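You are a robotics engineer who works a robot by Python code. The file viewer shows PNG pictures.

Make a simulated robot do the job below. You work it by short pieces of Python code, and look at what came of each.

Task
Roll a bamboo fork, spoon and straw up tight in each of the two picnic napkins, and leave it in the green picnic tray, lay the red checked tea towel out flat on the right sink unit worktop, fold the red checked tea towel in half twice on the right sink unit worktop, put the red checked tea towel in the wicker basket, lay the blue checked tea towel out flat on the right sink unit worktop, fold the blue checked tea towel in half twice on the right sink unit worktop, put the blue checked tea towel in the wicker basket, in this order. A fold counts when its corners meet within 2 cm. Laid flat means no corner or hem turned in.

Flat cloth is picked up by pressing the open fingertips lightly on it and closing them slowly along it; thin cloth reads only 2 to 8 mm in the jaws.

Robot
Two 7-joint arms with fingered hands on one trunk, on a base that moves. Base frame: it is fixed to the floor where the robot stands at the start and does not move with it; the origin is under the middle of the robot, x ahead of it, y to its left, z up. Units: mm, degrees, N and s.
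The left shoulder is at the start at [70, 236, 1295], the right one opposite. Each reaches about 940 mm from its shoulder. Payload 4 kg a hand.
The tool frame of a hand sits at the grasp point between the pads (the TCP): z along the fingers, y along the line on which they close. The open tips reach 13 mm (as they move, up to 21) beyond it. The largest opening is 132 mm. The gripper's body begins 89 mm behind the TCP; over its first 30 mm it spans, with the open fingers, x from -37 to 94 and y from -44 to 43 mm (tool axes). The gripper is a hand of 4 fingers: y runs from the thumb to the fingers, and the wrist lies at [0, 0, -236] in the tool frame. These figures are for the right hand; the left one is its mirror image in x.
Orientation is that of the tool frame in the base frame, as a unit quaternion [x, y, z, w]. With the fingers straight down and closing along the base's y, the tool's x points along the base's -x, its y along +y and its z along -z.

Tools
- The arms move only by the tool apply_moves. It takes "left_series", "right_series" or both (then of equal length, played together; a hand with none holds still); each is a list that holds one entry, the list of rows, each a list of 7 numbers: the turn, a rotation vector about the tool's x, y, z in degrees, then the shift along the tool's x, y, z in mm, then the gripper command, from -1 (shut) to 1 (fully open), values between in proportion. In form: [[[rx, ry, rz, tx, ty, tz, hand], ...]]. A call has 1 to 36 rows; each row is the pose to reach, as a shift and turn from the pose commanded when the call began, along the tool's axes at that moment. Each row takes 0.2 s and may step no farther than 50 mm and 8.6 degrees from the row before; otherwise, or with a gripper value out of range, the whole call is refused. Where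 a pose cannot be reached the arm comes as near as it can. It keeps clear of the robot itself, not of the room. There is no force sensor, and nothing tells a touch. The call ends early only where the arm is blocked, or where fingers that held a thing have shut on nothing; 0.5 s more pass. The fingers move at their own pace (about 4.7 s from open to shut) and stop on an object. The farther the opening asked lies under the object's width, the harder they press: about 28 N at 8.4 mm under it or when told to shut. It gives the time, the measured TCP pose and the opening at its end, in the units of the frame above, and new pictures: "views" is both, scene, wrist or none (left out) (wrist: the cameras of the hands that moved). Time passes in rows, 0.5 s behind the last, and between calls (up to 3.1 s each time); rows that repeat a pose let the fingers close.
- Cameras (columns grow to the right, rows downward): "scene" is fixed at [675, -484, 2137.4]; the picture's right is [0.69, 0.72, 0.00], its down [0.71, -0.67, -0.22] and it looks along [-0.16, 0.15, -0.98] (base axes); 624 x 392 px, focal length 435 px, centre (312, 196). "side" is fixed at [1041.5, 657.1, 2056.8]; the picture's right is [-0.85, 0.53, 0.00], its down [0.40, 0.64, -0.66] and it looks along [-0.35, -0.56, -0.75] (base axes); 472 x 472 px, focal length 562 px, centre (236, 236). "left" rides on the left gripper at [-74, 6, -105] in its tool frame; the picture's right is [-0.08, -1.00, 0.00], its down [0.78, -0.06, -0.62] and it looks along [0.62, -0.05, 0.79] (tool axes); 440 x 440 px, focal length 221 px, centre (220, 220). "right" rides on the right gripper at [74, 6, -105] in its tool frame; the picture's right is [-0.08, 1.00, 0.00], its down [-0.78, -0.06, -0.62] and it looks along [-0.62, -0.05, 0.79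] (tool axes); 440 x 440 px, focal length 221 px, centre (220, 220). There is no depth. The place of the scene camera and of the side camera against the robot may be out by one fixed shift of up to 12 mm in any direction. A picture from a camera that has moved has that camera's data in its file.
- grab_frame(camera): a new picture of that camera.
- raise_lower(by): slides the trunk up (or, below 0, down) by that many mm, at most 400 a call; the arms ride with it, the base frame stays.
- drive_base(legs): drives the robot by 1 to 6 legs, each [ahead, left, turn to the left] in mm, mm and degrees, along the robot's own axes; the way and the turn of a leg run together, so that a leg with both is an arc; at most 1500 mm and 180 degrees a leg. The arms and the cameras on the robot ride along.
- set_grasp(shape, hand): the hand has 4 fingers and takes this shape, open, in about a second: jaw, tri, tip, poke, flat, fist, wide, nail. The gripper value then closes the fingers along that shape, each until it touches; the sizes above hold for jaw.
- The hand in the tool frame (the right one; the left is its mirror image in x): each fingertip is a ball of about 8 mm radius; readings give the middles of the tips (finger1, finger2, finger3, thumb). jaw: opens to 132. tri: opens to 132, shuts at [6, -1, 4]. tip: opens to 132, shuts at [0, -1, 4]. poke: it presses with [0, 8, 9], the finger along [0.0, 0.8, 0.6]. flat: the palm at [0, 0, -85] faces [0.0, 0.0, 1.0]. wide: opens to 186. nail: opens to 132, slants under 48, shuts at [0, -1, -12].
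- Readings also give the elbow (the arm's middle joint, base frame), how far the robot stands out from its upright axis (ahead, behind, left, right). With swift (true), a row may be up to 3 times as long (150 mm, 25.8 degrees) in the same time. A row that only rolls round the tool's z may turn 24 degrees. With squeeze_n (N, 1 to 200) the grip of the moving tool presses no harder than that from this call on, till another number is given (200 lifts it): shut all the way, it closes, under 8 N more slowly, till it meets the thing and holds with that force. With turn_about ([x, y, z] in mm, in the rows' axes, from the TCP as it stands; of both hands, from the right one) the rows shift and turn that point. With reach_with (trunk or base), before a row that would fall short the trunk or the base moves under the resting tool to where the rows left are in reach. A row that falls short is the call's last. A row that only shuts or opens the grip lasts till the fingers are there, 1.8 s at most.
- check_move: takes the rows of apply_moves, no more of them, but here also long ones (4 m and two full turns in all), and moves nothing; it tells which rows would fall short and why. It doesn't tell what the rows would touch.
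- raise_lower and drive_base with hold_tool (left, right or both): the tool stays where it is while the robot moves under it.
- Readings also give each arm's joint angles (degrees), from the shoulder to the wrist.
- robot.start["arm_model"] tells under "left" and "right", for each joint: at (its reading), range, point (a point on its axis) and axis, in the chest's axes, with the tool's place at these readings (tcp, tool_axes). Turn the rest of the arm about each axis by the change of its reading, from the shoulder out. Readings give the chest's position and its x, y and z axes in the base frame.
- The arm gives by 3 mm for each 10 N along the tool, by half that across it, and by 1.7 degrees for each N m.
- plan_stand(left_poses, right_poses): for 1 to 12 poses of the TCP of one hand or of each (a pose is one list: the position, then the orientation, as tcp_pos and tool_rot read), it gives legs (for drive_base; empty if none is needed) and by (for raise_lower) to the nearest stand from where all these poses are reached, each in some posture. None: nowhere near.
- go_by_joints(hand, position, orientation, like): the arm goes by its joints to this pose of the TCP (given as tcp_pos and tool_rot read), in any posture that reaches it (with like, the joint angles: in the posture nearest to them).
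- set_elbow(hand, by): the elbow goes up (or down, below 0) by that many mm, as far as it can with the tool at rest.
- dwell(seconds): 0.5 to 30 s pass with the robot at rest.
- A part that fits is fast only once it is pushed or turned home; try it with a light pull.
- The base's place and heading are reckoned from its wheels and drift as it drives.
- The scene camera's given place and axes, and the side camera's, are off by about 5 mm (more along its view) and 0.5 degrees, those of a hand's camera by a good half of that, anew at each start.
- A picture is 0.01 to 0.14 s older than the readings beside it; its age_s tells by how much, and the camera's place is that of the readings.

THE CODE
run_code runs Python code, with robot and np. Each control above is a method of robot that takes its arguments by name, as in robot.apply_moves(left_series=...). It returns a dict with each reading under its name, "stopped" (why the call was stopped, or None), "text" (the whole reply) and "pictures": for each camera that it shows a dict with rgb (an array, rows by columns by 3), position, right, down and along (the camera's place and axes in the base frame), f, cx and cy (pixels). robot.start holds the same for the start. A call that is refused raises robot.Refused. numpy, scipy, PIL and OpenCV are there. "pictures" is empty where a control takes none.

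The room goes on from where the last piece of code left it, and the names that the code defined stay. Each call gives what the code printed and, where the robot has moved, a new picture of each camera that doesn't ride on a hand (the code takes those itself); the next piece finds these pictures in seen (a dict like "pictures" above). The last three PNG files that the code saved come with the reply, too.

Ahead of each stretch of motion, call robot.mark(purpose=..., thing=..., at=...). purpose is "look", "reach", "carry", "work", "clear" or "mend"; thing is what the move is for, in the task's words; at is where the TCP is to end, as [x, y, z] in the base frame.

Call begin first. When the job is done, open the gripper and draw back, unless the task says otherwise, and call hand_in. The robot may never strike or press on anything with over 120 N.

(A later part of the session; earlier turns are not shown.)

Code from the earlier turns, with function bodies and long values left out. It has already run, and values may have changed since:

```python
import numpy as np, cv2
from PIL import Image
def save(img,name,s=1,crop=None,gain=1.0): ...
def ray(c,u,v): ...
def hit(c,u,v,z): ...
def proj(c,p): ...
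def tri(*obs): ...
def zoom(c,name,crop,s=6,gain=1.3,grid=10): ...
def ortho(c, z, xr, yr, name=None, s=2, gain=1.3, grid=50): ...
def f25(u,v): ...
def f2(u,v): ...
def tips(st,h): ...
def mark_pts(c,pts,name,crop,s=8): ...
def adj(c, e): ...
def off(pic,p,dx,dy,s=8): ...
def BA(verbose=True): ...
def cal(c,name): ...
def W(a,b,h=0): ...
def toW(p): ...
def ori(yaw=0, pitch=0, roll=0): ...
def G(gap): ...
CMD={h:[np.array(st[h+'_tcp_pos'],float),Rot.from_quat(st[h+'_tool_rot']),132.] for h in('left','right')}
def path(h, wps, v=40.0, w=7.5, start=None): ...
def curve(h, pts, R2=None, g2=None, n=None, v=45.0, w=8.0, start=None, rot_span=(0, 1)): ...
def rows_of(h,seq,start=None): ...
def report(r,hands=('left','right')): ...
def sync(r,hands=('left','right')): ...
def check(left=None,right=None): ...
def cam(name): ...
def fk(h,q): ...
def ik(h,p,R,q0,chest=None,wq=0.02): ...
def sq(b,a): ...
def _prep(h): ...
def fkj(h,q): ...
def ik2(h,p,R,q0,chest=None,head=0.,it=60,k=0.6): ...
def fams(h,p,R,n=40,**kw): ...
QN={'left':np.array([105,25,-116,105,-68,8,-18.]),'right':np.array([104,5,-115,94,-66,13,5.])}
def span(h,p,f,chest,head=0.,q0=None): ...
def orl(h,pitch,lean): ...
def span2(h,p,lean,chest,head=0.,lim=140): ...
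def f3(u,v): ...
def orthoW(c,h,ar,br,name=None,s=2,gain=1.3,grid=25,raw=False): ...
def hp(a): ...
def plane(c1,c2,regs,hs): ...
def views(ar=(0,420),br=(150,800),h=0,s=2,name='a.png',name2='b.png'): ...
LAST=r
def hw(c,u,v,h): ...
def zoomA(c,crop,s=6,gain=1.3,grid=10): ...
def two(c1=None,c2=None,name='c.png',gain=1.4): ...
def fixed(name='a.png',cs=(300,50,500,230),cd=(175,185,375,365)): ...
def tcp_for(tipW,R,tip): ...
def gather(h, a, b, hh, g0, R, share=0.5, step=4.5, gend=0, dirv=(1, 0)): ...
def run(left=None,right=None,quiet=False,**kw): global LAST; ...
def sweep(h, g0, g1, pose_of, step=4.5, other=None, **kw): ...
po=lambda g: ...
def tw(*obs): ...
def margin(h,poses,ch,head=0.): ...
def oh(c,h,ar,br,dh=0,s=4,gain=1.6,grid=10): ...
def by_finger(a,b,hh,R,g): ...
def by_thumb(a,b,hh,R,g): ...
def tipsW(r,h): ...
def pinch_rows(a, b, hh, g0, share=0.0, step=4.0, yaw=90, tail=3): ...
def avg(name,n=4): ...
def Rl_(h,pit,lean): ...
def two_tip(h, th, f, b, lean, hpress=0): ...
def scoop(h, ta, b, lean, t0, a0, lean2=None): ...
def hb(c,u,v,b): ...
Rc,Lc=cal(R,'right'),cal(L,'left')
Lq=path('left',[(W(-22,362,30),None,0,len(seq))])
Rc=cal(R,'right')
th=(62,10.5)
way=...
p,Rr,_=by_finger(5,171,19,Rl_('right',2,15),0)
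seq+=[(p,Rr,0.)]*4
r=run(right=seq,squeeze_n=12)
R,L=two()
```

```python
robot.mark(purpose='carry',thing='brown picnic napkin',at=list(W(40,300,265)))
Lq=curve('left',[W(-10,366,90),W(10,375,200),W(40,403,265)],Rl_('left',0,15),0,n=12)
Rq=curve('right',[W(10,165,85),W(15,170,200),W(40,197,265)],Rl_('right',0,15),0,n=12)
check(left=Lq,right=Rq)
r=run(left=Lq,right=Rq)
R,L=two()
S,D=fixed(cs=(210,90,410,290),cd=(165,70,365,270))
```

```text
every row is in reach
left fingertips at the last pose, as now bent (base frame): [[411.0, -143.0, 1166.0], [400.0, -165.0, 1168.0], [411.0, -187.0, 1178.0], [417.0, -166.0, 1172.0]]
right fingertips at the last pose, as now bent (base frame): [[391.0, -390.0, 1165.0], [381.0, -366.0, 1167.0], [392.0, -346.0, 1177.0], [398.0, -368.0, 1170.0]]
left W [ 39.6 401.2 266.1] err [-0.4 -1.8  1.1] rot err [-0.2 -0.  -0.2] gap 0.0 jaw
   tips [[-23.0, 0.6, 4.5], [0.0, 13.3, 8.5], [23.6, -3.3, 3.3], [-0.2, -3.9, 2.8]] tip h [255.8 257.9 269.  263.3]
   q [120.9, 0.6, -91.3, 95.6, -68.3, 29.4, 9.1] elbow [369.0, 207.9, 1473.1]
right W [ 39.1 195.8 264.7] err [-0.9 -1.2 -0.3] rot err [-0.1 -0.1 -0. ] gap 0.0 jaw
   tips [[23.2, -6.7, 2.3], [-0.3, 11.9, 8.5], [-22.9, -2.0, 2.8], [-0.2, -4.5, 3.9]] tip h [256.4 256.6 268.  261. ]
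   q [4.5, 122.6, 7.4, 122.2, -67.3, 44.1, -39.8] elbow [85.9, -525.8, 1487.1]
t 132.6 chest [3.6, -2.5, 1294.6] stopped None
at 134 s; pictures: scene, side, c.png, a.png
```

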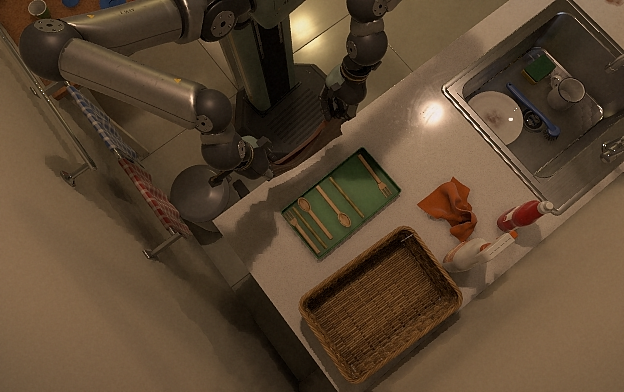

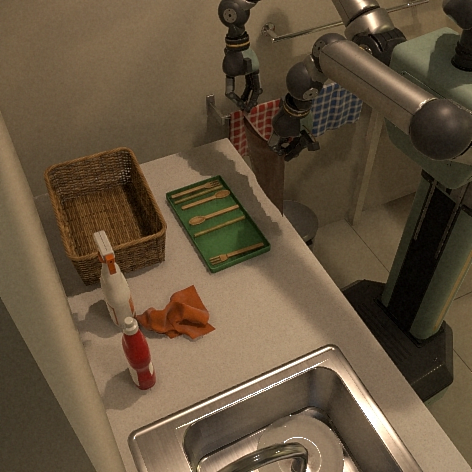

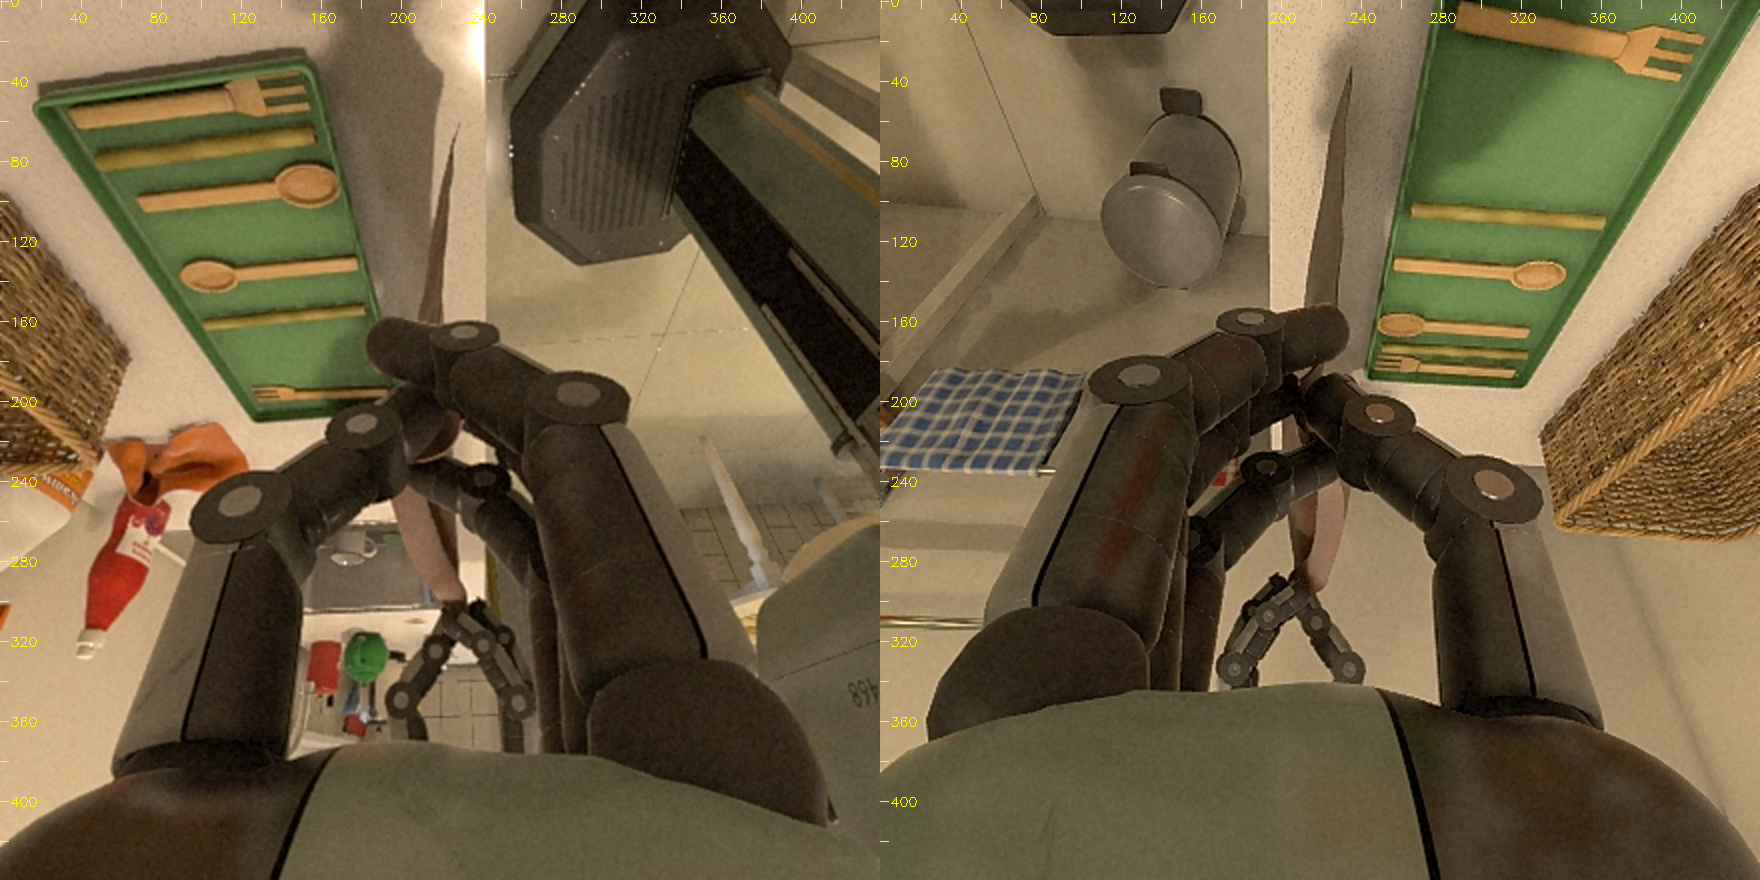

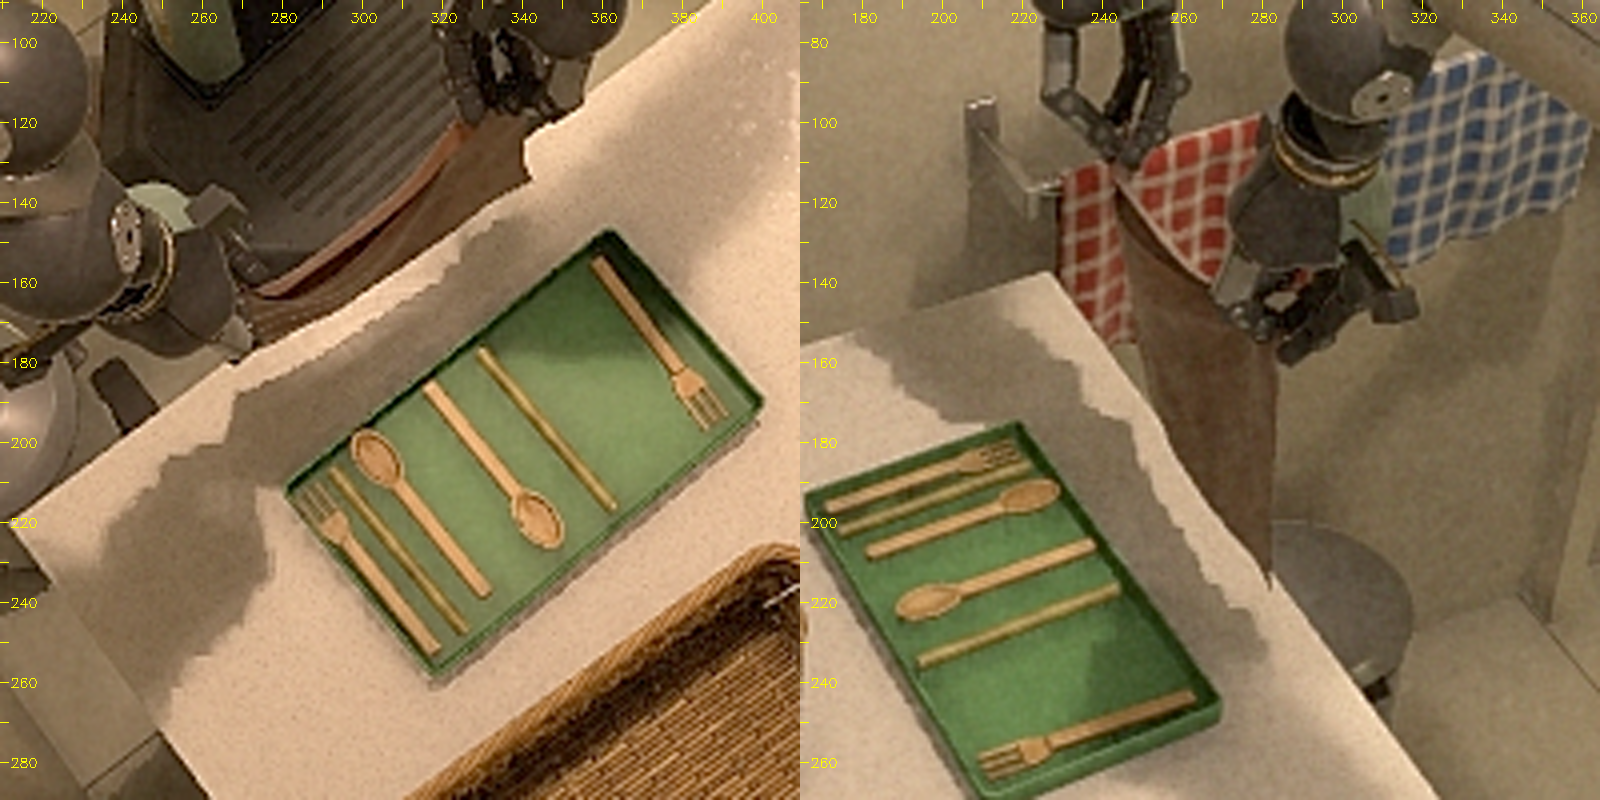

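```python
R,L,S,D=avg('right'),avg('left'),avg('scene'),avg('side')
CUT=dict(R=R,L=L,S=S,D=D)
print([j['range'] for j in robot.start['arm_model']['right']['joints']] if 'joints' in robot.start['arm_model']['right'] else robot.start['arm_model']['right'].keys())
print(QN)
bm=626; hs=104
def carry(h):
    sg=1 if h=='left' else -1; b=bm+sg*hs; p0=toW(CMD[h][0])
    s=curve(h,[W(40,p0[1]+150,268),W(90,b,275),W(270,b,262)],None,0,v=40)
    return s
def lay(h,start):
    sg=1 if h=='left' else -1; b=bm+sg*hs; dz={'left':0,'right':4}[h]
    return curve(h,[W(250,b,200+dz),W(150,b,75+dz),W(70,b,25+dz),W(5,b,19+dz)],None,0,v=30,start=start)
Lq=carry('left');Rq=carry('right'); print(len(Lq),len(Rq))
Lq2=lay('left',Lq[-1]);Rq2=lay('right',Rq[-1]); print(len(Lq2),len(Rq2))
check(left=Lq+Lq2,right=Rq+Rq2)
```

```text
dict_keys(['at', 'range', 'point', 'axis', 'slides', 'tcp', 'tool_axes'])
{'left': array([ 105.,   25., -116.,  105.,  -68.,    8.,  -18.]), 'right': array([ 104.,    5., -115.,   94.,  -66.,   13.,    5.])}
14 14
15 15
right hand would fall short: row 10, 11, 12, 13, 14, 15, 16, 17, 18, 19, 20, 21, 22, 23, 24, 25, 26, 27, 28, 29 (row 10: joint 1, 2, 5 at its end (1 is at the shoulder); short by 13.0 mm and 0.0 degrees; the last pose is in reach with the trunk moved by 100.0 mm; with reach_with the robot looks for a place from which the rows are in reach)
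left fingertips at the last pose, as now bent (base frame): [[410.0, 186.0, 920.0], [396.0, 164.0, 922.0], [409.0, 142.0, 933.0], [413.0, 164.0, 927.0]]
right fingertips at the last pose, as now bent (base frame): [[394.0, -64.0, 925.0], [377.0, -38.0, 925.0], [393.0, -19.0, 936.0], [394.0, -41.0, 929.0]]
at 134 s; pictures: scene, side
```

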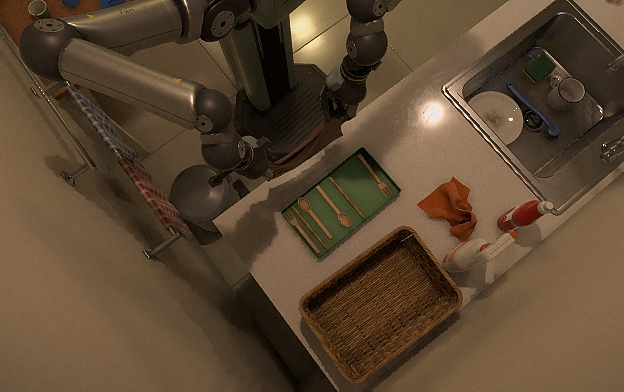

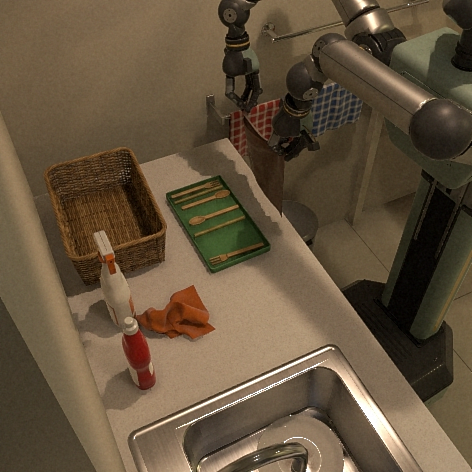

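```python
am=robot.start['arm_model']['right']; print(am['range']); print(am['axis']); print(am['point'])
print([k for k in LAST.keys()])
qR=np.array(LAST['right joints'] if 'right joints' in LAST else [4.5,122.6,7.4,122.2,-67.3,44.1,-39.8])
ch=LAST['chest position']
for nm,q0 in(('cur',qR),('nom',QN['right'])):
    q=np.array(q0,float); print(nm)
    for p,Rr,g in [CMD['right']]+(Rq+Rq2)[::2]:
        q,e,pp,m=ik2('right',np.array(p),Rr,q,ch)
        print(toW(p).round(),q.round(),round(e,1),round(m),pp[3].round())
```

```text
[[-66.0, 170.0], [-23.0, 147.0], [-147.0, 147.0], [2.0, 144.0], [-84.0, 84.0], [-115.0, 115.0], [-172.0, 172.0]]
[[0.0, -1.0, 0.0016], [-0.9775, -0.0003, -0.2108], [-0.1517, -0.6932, 0.7046], [-0.1131, 0.7203, 0.6843], [0.2005, -0.658, 0.7258], [0.9552, 0.2959, 0.0043], [0.0056, -0.0036, -1.0]]
[[66.7, -160.1, 0.7], [66.7, -233.4, 0.8], [50.9, -305.6, 74.3], [44.8, -474.9, 251.5], [323.7, -434.2, 254.6], [340.8, -488.5, 200.6], [341.1, -488.7, 145.6]]
['stopped', 'text', 'time', 'left_tcp_pos', 'left_tool_rot', 'left_finger_gap', 'left_shape', 'left_fingertips', 'left_joint angles', 'left_elbow', 'right_tcp_pos', 'right_tool_rot', 'right_finger_gap', 'right_shape', 'right_fingertips', 'right_joint angles', 'right_elbow', "left joints allow a turn about the tool's z of", "right joints allow a turn about the tool's z of", 'trunk travel left (down, up)', 'robot x, y, heading', 'stands out', 'chest position', 'chest axes', 'pictures']
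cur
[ 40. 197. 265.] [  4. 126.   4. 122. -61.  45. -39.] 0.0 21 [  86. -514. 1505.]
[ 40. 219. 265.] [  2. 126.   8. 124. -60.  44. -34.] 0.0 20 [  94. -514. 1505.]
[ 45. 276. 267.] [ -7. 126.  22. 127. -59.  43. -23.] 0.0 17 [ 126. -509. 1505.]
[ 58. 344. 268.] [-21. 130.  39. 126. -57.  40. -12.] 0.0 17 [ 178. -490. 1509.]
[ 87. 414. 269.] [-35. 138.  53. 119. -56.  38.  -5.] 0.0 9 [ 241. -451. 1510.]
[133. 474. 269.] [-46. 147.  62. 107. -60.  37.  -6.] 0.0 0 [ 299. -402. 1500.]
[193. 509. 267.] [-66. 147.  89.  93. -84.  26. -19.] 36.1 0 [ 352. -399. 1421.]
[248. 521. 264.] [-66. 147.  82.  89. -73.  25. -21.] 57.5 0 [ 353. -399. 1418.]
[264. 522. 247.] [-66. 147.  78.  88. -69.  25. -22.] 63.3 0 [ 354. -399. 1416.]
[242. 522. 210.] [-66. 147.  74.  92. -64.  24. -18.] 51.9 0 [ 355. -400. 1414.]
[211. 522. 167.] [-66. 147.  69.  98. -59.  22. -14.] 40.4 0 [ 355. -400. 1411.]
[172. 522. 124.] [-66. 147.  63. 105. -53.  18.  -8.] 32.3 0 [ 356. -401. 1408.]
[129. 522.  84.] [-66. 147.  58. 112. -47.  13.  -4.] 29.5 0 [ 356. -402. 1406.]
[ 84. 522.  52.] [-66. 147.  54. 120. -42.   7.   0.] 31.4 0 [ 356. -404. 1404.]
[ 41. 522.  31.] [-66. 147.  51. 126. -39.   1.   3.] 35.3 0 [ 356. -404. 1402.]
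[  5. 522.  23.] [-66. 147.  50. 131. -38.  -3.   6.] 38.1 0 [ 356. -405. 1402.]
nom
[ 40. 197. 265.] [ 170.   70. -147.  122.  -84.   37.  -39.] 19.0 0 [ 119. -557. 1424.]
[ 40. 219. 265.] [ 167.   70. -145.  122.  -84.   38.  -38.] 0.0 0 [ 126. -555. 1425.]
[ 45. 276. 267.] [ 147.   68. -121.  125.  -84.   37.  -27.] 0.0 0 [ 169. -547. 1419.]
[ 58. 344. 268.] [ 140.   58. -115.  124.  -75.   36.  -15.] 0.0 9 [ 214. -516. 1445.]
[ 87. 414. 269.] [ 134.   46. -111.  118.  -70.   35.   -8.] 0.0 14 [ 266. -467. 1468.]
[133. 474. 269.] [ 129.   34. -111.  106.  -67.   35.   -8.] 0.0 17 [ 311. -408. 1480.]
[193. 509. 267.] [ 126.   24. -114.   89.  -66.   38.  -14.] 0.0 18 [ 343. -352. 1479.]
[248. 521. 264.] [ 123.   16. -118.   72.  -67.   43.  -23.] 0.0 17 [ 365. -304. 1469.]
[264. 522. 247.] [ 120.   14. -118.   68.  -67.   42.  -26.] 0.0 17 [ 375. -294. 1456.]
[242. 522. 210.] [ 117.   19. -114.   77.  -66.   34.  -21.] 0.0 18 [ 378. -321. 1436.]
[211. 522. 167.] [ 112.   24. -111.   87.  -64.   26.  -16.] 0.0 20 [ 380. -347. 1412.]
[172. 522. 124.] [ 107.   27. -108.   97.  -63.   18.  -12.] 0.0 21 [ 380. -369. 1384.]
[129. 522.  84.] [ 102.   30. -107.  105.  -62.   10.   -7.] 0.0 22 [ 380. -384. 1355.]
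[ 84. 522.  52.] [  98.   32. -106.  113.  -62.    2.   -3.] 0.0 22 [ 380. -393. 1330.]
[ 41. 522.  31.] [  94.   32. -105.  120.  -62.   -4.    2.] 0.0 22 [ 379. -397. 1311.]
[  5. 522.  23.] [  93.   32. -105.  126.  -62.   -8.    7.] 0.0 18 [ 380. -396. 1302.]
at 134 s; pictures: none, as the robot has not moved
```

```python
ch0=np.array(LAST['chest position']); qR=np.array(LAST['right_joint angles'])
pts=[(40,197,265),(50,320,268),(110,450,269),(200,512,267),(262,522,255),(211,522,167),(129,522,84),(41,522,31),(5,522,23)]
for dz in(0,80,160):
  for lean in(15,30,40):
    for pf in(0,-20):
        q=qR.copy(); out=[]
        for i,p in enumerate(pts):
            ln=15+(lean-15)*min(i/2,1); pt=pf*np.interp(p[0],[40,260],[0,1])
            q,e,pp,m=ik2('right',W(*p),Rl_('right',pt,ln),q,ch0+[0,0,dz]); out.append(round(m) if e<1 else -round(e))
        print(dz,lean,pf,out,q.round())
```

```text
0 15 0 [21, 17, 4, -40, -63, -41, -29, -35, -38] [-66. 147.  50. 131. -38.  -3.   6.]
0 15 -20 [21, 16, 6, -9, -25, -18, -23, -35, -38] [-66. 147.  50. 131. -38.  -3.   6.]
0 30 0 [21, 17, 14, 0, -20, 0, 0, 0, -4] [-66. 147.  38. 131. -18.  -6.  -2.]
0 30 -20 [21, 16, 15, 5, 1, 2, 1, 0, -4] [-66. 147.  38. 131. -18.  -6.  -2.]
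0 40 0 [21, 17, 19, 5, 0, 2, 3, 0, 0] [-66. 145.  28. 130.   0.  -5. -11.]
0 40 -20 [21, 16, 20, 9, 5, 5, 4, 0, 0] [-66. 145.  28. 130.   0.  -5. -11.]
80 15 0 [19, 13, 4, -29, -62, -56, -62, -78, -82] [-66. 147.  36. 130. -24.  -7.  -3.]
80 15 -20 [19, 13, 6, -7, -28, -36, -56, -78, -82] [-66. 147.  36. 130. -24.  -7.  -3.]
80 30 0 [19, 14, 13, 0, -23, -21, -34, -56, -61] [-66. 147.  26. 129.  -6.  -6. -10.]
80 30 -20 [19, 13, 14, 4, 0, 0, -28, -56, -61] [-66. 147.  26. 129.  -6.  -6. -10.]
80 40 0 [19, 15, 17, 4, -3, -8, -29, -56, -61] [-66. 147.  19. 128.   7.  -4. -15.]
80 40 -20 [19, 14, 19, 7, 3, 1, -24, -56, -61] [-66. 147.  19. 128.   7.  -4. -15.]
160 15 0 [19, 13, 2, -40, -76, -86, -109, -135, -142] [-66. 147.  32. 130. -23.  -9.  -5.]
160 15 -20 [19, 13, 4, -21, -46, -70, -104, -135, -142] [-66. 147.  32. 130. -23.  -9.  -5.]
160 30 0 [19, 14, 10, -2, -43, -61, -91, -124, -130] [-66. 147.  25. 128.  -9.  -6. -11.]
160 30 -20 [19, 14, 11, 1, -13, -46, -87, -124, -130] [-66. 147.  25. 128.  -9.  -6. -11.]
160 40 0 [19, 15, 13, 1, -32, -57, -92, -127, -133] [-66. 147.  20. 126.   1.  -3. -14.]
160 40 -20 [19, 15, 15, 4, -4, -44, -89, -126, -133] [-66. 147.  20. 126.   0.  -3. -14.]
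at 134 s; pictures: none, as the robot has not moved
```

```python
qL=np.array(LAST['left_joint angles'])
for dz in(-40,-80):
  for lean in(15,25,32):
    for pf in(-20,):
        q=qR.copy(); q2=qL.copy(); out=[]; o2=[]
        for i,p in enumerate(pts):
            ln=15+(lean-15)*min(i/2,1); pt=pf*np.interp(p[0],[40,260],[0,1])
            q,e,pp,m=ik2('right',W(*p),Rl_('right',pt,ln),q,ch0+[0,0,dz]); out.append(round(m) if e<1 else -round(e))
            q2,e,pp,m=ik2('left',W(p[0],p[1]+208,p[2]),Rl_('left',pt,ln),q2,ch0+[0,0,dz]); o2.append(round(m) if e<1 else -round(e))
        print(dz,lean,pf,out,q.round(),o2,q2.round())
def laypath(lean,pf,bm=624,hs=104,afar=262,aend=8):
    out={}
    for h in('left','right'):
        sg=1 if h=='left' else -1; b=bm+sg*hs; p0=toW(CMD[h][0]); dz={'left':0,'right':4}[h]; ln=lean if h=='right' else 20
        s=curve(h,[W(40,p0[1]+150,268),W(90,b,275),W(afar,b,258)],Rl_(h,pf,ln),0,n=15,v=60)
        s+=curve(h,[W(afar-20,b,200+dz),W(150,b,75+dz),W(70,b,30+dz),W(aend,b,24+dz)],Rl_(h,-5,ln),0,n=15,v=60,start=s[-1])
        out[h]=s
    return out
for lean in(30,35,40):
    o=laypath(lean,-20); print(lean); check(**o)
```

```text
-40 15 -20 [17, 17, 5, -23, -29, -15, -12, -19, -22] [-66. 147.  58. 132. -46.   1.  10.] [24, 23, 18, 17, 19, 19, 19, 18, 17] [ 100.   54. -107.  127.  -66.    6.  -23.]
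-40 25 -20 [17, 19, 12, 2, 0, 0, 1, 0, 0] [-63. 147.  48. 132. -31.  -3.   6.] [24, 24, 21, 20, 22, 23, 23, 22, 18] [ 91.  62. -99. 126. -62.   9. -31.]
-40 32 -20 [17, 19, 16, 6, 2, 3, 4, 3, 3] [-61. 144.  40. 133. -19.  -3.  -0.] [24, 25, 24, 22, 24, 26, 26, 25, 20] [ 85.  67. -94. 124. -59.  13. -37.]
-80 15 -20 [13, 15, 4, -35, -59, -15, -6, -7, -9] [-66. 147.  67. 132. -54.   5.  14.] [23, 21, 16, 16, 17, 18, 18, 17, 15] [ 108.   54. -108.  129.  -67.   12.  -20.]
-80 25 -20 [13, 18, 11, 1, -5, 1, 2, 2, 2] [-57. 145.  51. 134. -33.   3.  10.] [23, 23, 19, 19, 21, 22, 22, 21, 16] [  99.   63. -101.  128.  -64.   15.  -28.]
-80 32 -20 [13, 21, 15, 5, 1, 4, 5, 5, 5] [-56. 142.  43. 136. -23.   1.   4.] [23, 24, 22, 21, 23, 24, 24, 23, 18] [ 93.  67. -96. 126. -61.  18. -33.]
30
every row is in reach
left fingertips at the last pose, as now bent (base frame): [[414.0, 183.0, 923.0], [399.0, 161.0, 926.0], [412.0, 140.0, 940.0], [416.0, 161.0, 933.0]]
right fingertips at the last pose, as now bent (base frame): [[398.0, -63.0, 926.0], [381.0, -39.0, 930.0], [395.0, -23.0, 947.0], [397.0, -42.0, 935.0]]
35
every row is in reach
left fingertips at the last pose, as now bent (base frame): [[414.0, 183.0, 923.0], [399.0, 161.0, 926.0], [412.0, 140.0, 940.0], [416.0, 161.0, 933.0]]
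right fingertips at the last pose, as now bent (base frame): [[398.0, -62.0, 924.0], [381.0, -38.0, 931.0], [395.0, -23.0, 949.0], [397.0, -42.0, 935.0]]
40
every row is in reach
left fingertips at the last pose, as now bent (base frame): [[414.0, 183.0, 923.0], [399.0, 161.0, 926.0], [412.0, 140.0, 940.0], [416.0, 161.0, 933.0]]
right fingertips at the last pose, as now bent (base frame): [[398.0, -61.0, 923.0], [381.0, -38.0, 931.0], [394.0, -24.0, 951.0], [397.0, -42.0, 936.0]]
at 134 s; pictures: scene, side
```

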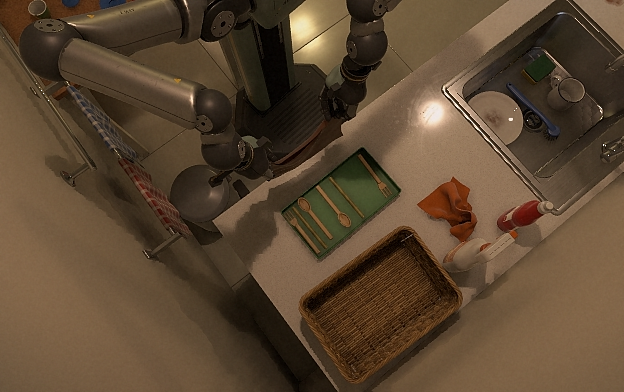

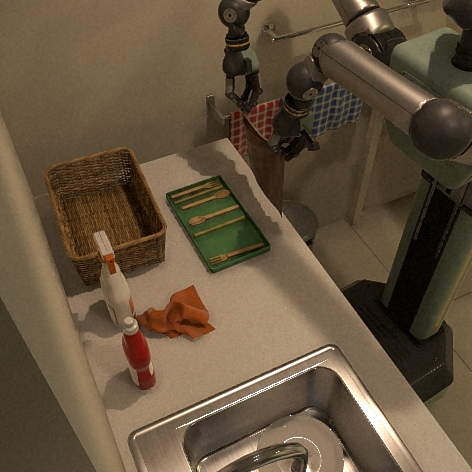

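```python
def laypath(lean,pf,bm=624,hs=104,afar=262,aend=8):
    out={}
    for h in('left','right'):
        sg=1 if h=='left' else -1; b=bm+sg*hs; p0=toW(CMD[h][0]); dz={'left':0,'right':4}[h]; ln=lean if h=='right' else 20
        s=curve(h,[W(40,p0[1]+150,275),W(90,b,288),W(afar,b,256)],Rl_(h,pf,ln),0,n=17,v=60)
        s+=curve(h,[W(afar-20,b,200+dz),W(150,b,75+dz),W(70,b,30+dz),W(aend,b,24+dz)],Rl_(h,-5,ln),0,n=17,v=60,start=s[-1])
        out[h]=s
    return out
o=laypath(33,-20)
robot.mark(purpose='carry',thing='brown picnic napkin',at=list(W(8,624,26)))
r=run(**o)
R,L=two()
S,D=fixed(cs=(300,30,500,230),cd=(200,180,400,380))
```

```text
left W [  6.8 727.9  25.3] err [-1.2 -0.1  1.3] rot err [ 0.1  0.1 -0.1] gap 0.0 jaw
   tips [[-23.0, 0.6, 4.5], [0.0, 13.3, 8.5], [23.6, -3.3, 3.3], [-0.2, -3.9, 2.8]] tip h [13.2 16.2 30.6 23. ]
   q [97.7, 58.7, -113.4, 129.0, -54.2, -2.3, -29.7] elbow [275.2, 517.0, 1310.1]
right W [  8.5 520.6  28.6] err [0.5 0.6 0.6] rot err [ 0.2 -0.2 -0.1] gap 0.0 jaw
   tips [[23.2, -6.7, 2.3], [-0.3, 11.9, 8.5], [-22.9, -2.0, 2.8], [-0.2, -4.5, 3.9]] tip h [14.6 20.6 38.9 25.9]
   q [-66.5, 143.7, 37.0, 133.8, -14.6, -13.2, -8.3] elbow [347.1, -426.1, 1388.0]
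t 142.2 chest [4.3, 0.5, 1294.6] stopped None
at 142 s; pictures: scene, side, c.png, a.png
```

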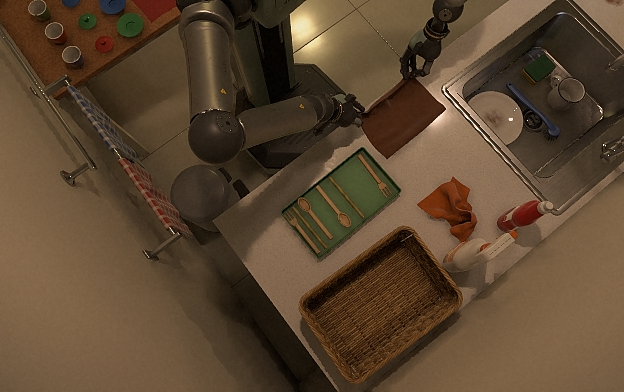

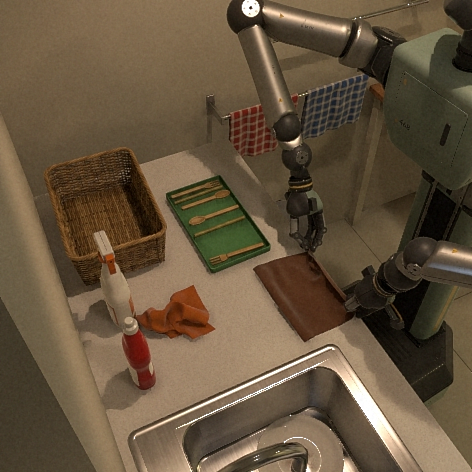

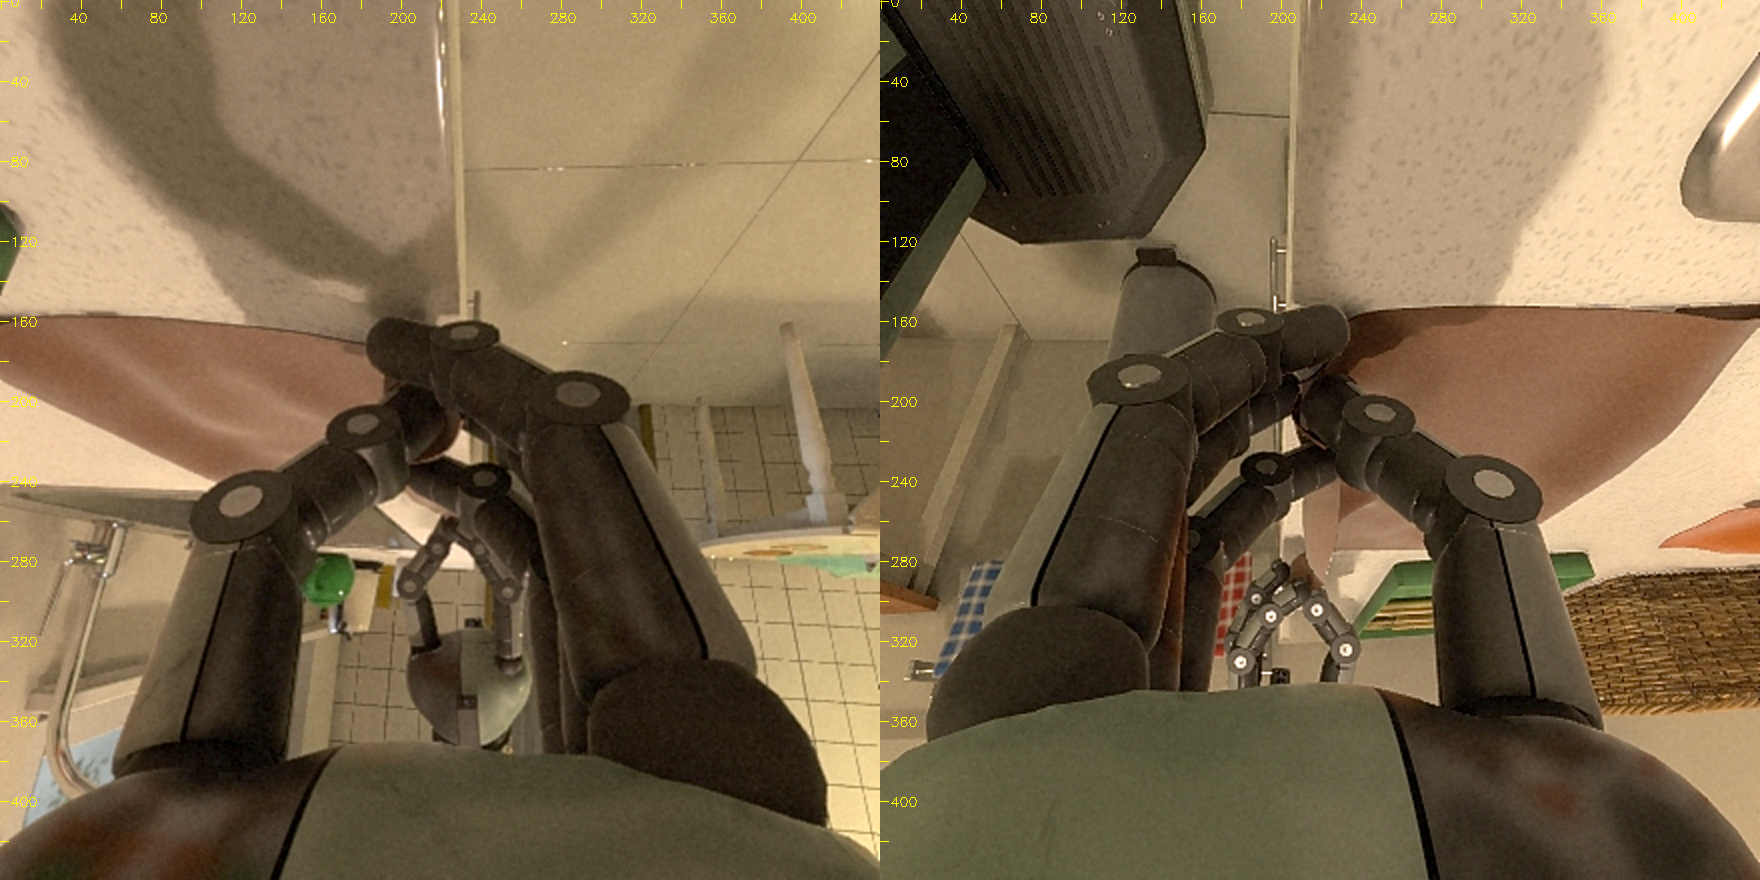

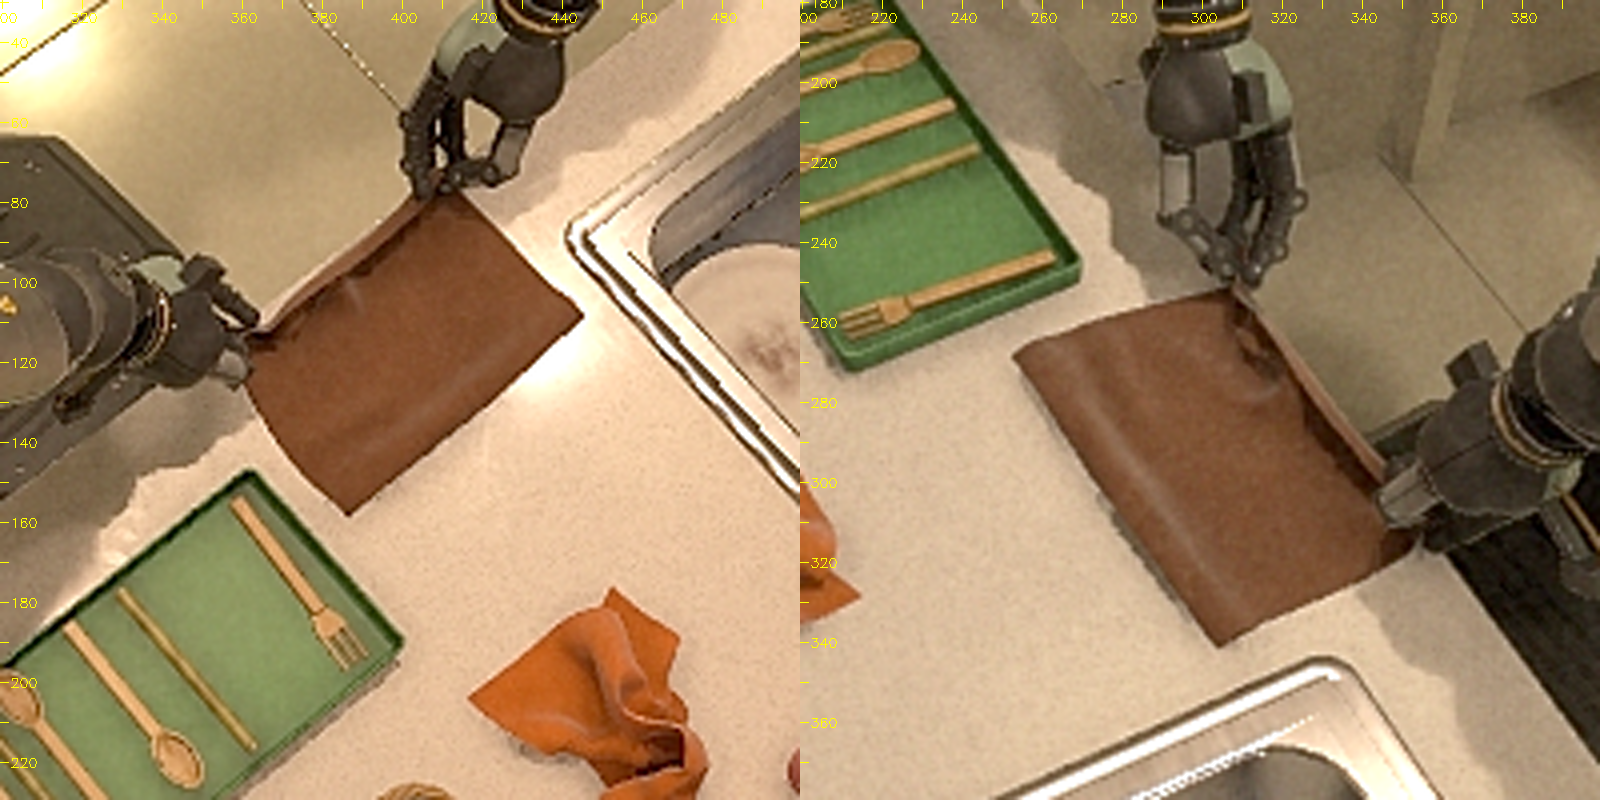

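```python
Rh,Lh,Sh,Dh=[cal(CUT[k],n) for k,n in(('R','right'),('L','left'),('S','scene'),('D','side'))]
print('hang left corner',tw((Lh,235,33),(Dh,282,217)),tw((Lh,235,33),(Sh,342,135)))
print('hang right',[hw(Rh,229,61,h) for h in(20,40,60,90)])
R,L,S,D=avg('right'),avg('left'),avg('scene'),avg('side')
Sc,Dc=cal(S,'scene'),cal(D,'side')
print(hw(Sc,387,158,0),hw(Sc,446,108,0),hw(Dc,253,268,0),hw(Dc,305,341,0))
Image.fromarray(np.hstack([zoomA(L,(320,120,440,240),7,1.5),zoomA(D,(245,245,365,365),7,1.4)])).save('a.png')
Image.fromarray(np.hstack([zoomA(R,(0,120,120,240),7,1.5),zoomA(S,(345,60,465,180),7,1.4)])).save('b.png')
```

```text
hang left corner (array([ 49., 440.,  74.]), [0.3, 0.3]) (array([ 47., 437.,  67.]), [2.0, 2.0])
hang right [array([ 20.7, 201.2,  20. ]), array([ 21.3, 194.8,  40. ]), array([ 21.9, 188.4,  60. ]), array([ 22.9, 178.8,  90. ])]
[166.5 514.4   0. ] [155.5 756.2   0. ] [164.9 506.4   0. ] [153.3 750.6   0. ]
at 142 s; pictures: a.png, b.png
```

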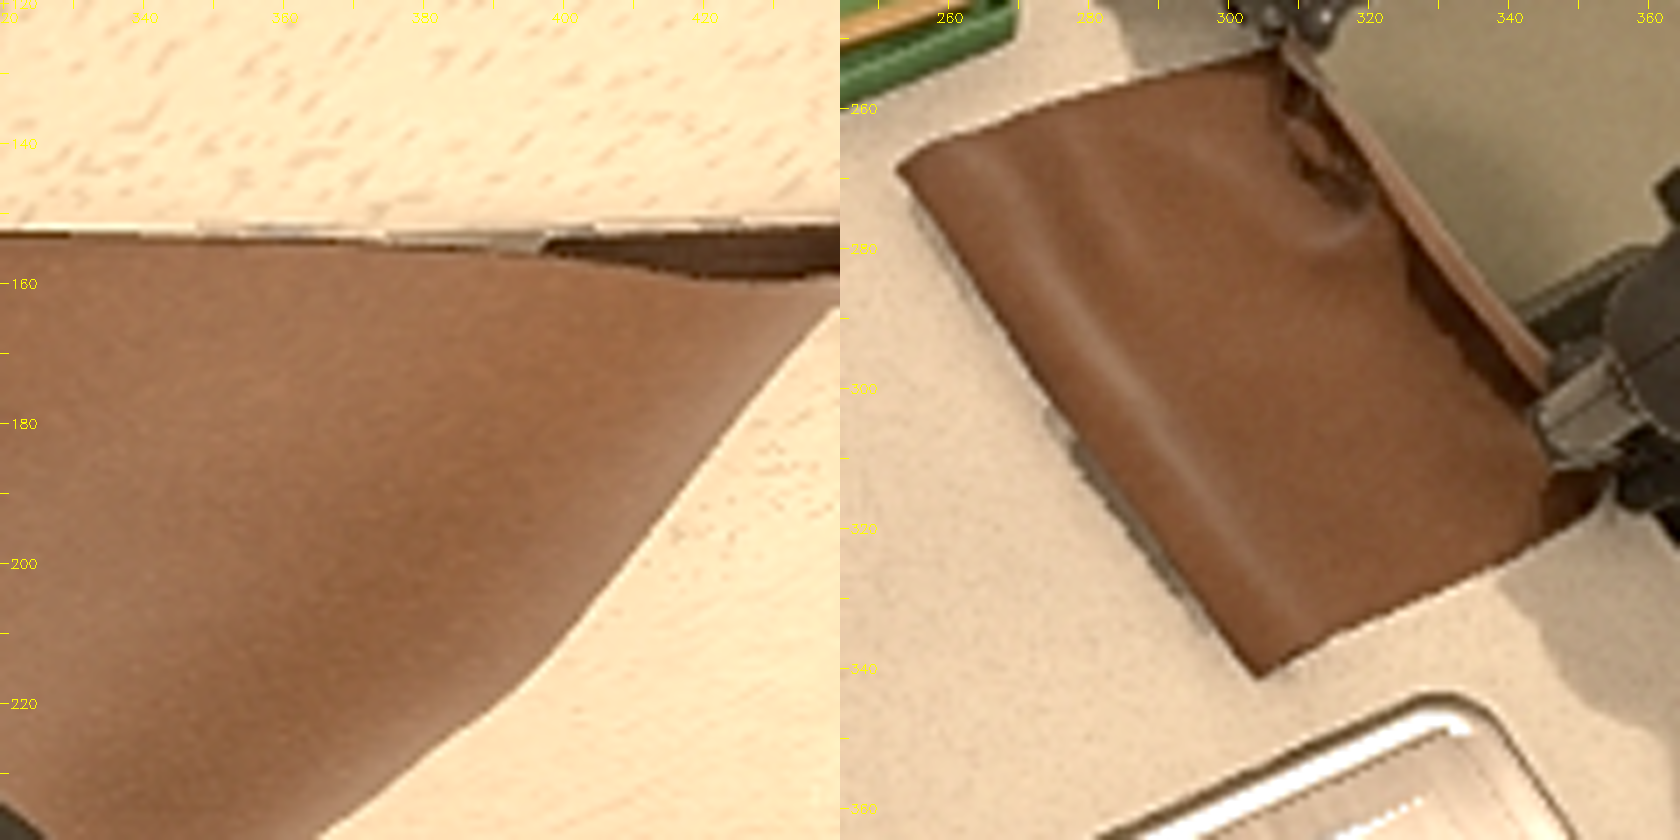

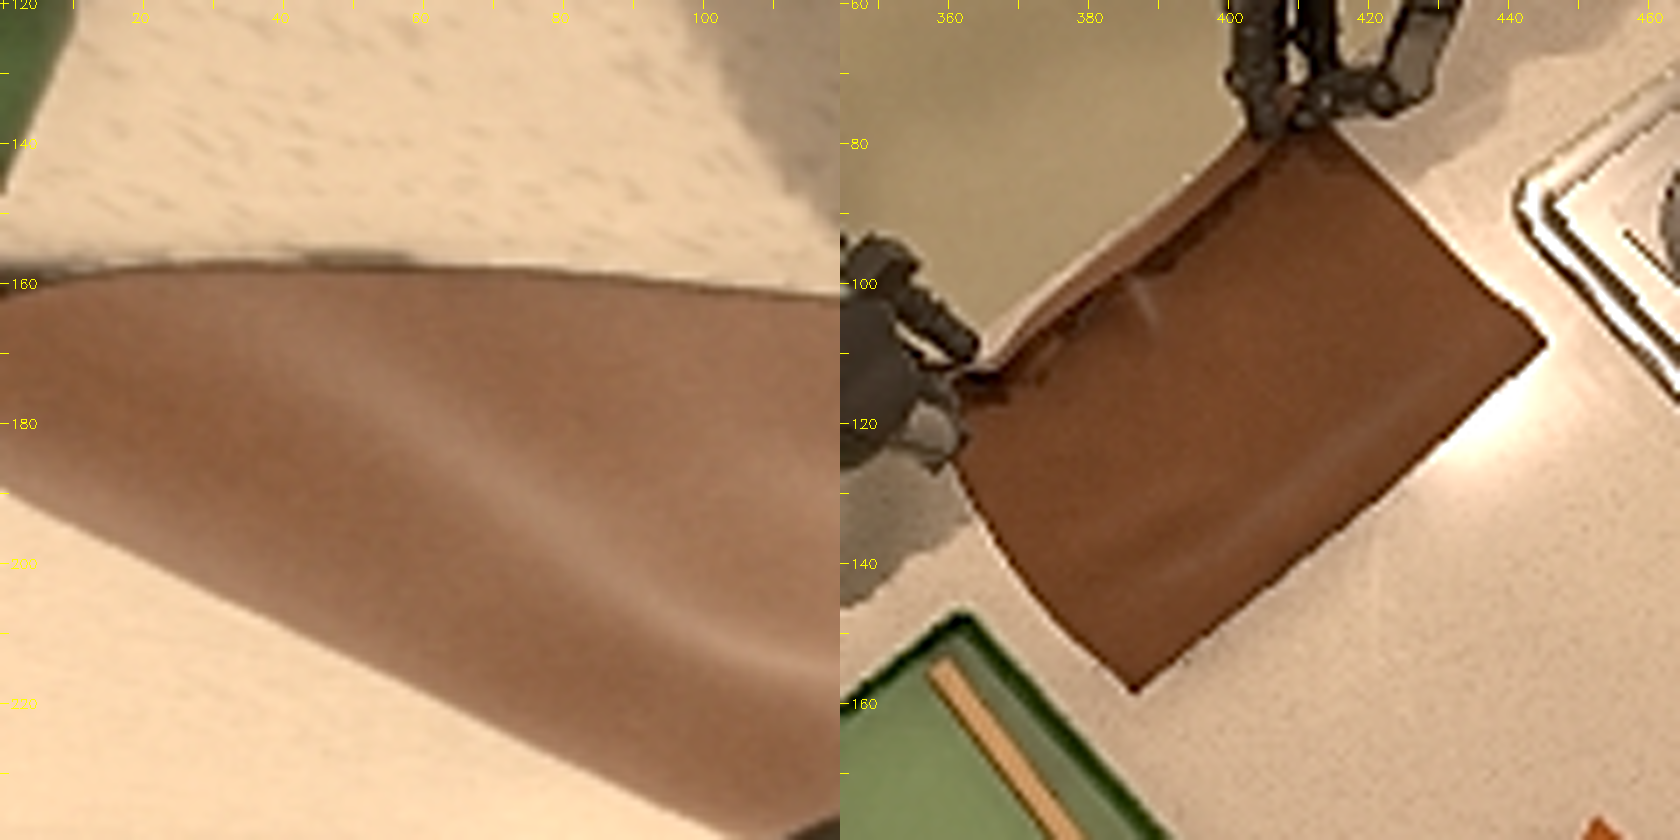

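```python
Rc,Lc=cal(R,'right'),cal(L,'left')
print(hw(Lc,397,155,-1),hw(Lc,439,152,-1),[hw(Lc,u,153,-1) for u in(280,320,360)])
print([hw(Rc,u,v,4.5) for u,v in((0,162),(40,157),(100,161),(180,171))])
Image.fromarray(np.hstack([zoomA(R,(160,140,280,300),6,2.2),zoomA(L,(170,140,290,320),6,2.2)[:960]])).save('a.png')
S0=cal(robot.start['pictures']['scene'],'scene'); D0=cal(robot.start['pictures']['side'],'side')
Image.fromarray(np.hstack([np.array(orthoW(S0,0,(-20,350),(100,800),None,s=1.2,gain=1.5,grid=50)),np.array(orthoW(D0,0,(-20,350),(100,800),None,s=1.2,gain=1.3,grid=50))])).save('b.png')
```

```text
[123.8 745.8  -1. ] [151.2 748.8  -1. ] [array([ 45.1, 745.8,  -1. ]), array([ 70.8, 746.3,  -1. ]), array([ 97.2, 746.9,  -1. ])]
[array([144.5, 508.8,   4.5]), array([113. , 503.6,   4.5]), array([ 78.4, 507.7,   4.5]), array([ 32.6, 518.7,   4.5])]
at 142 s; pictures: a.png, b.png
```

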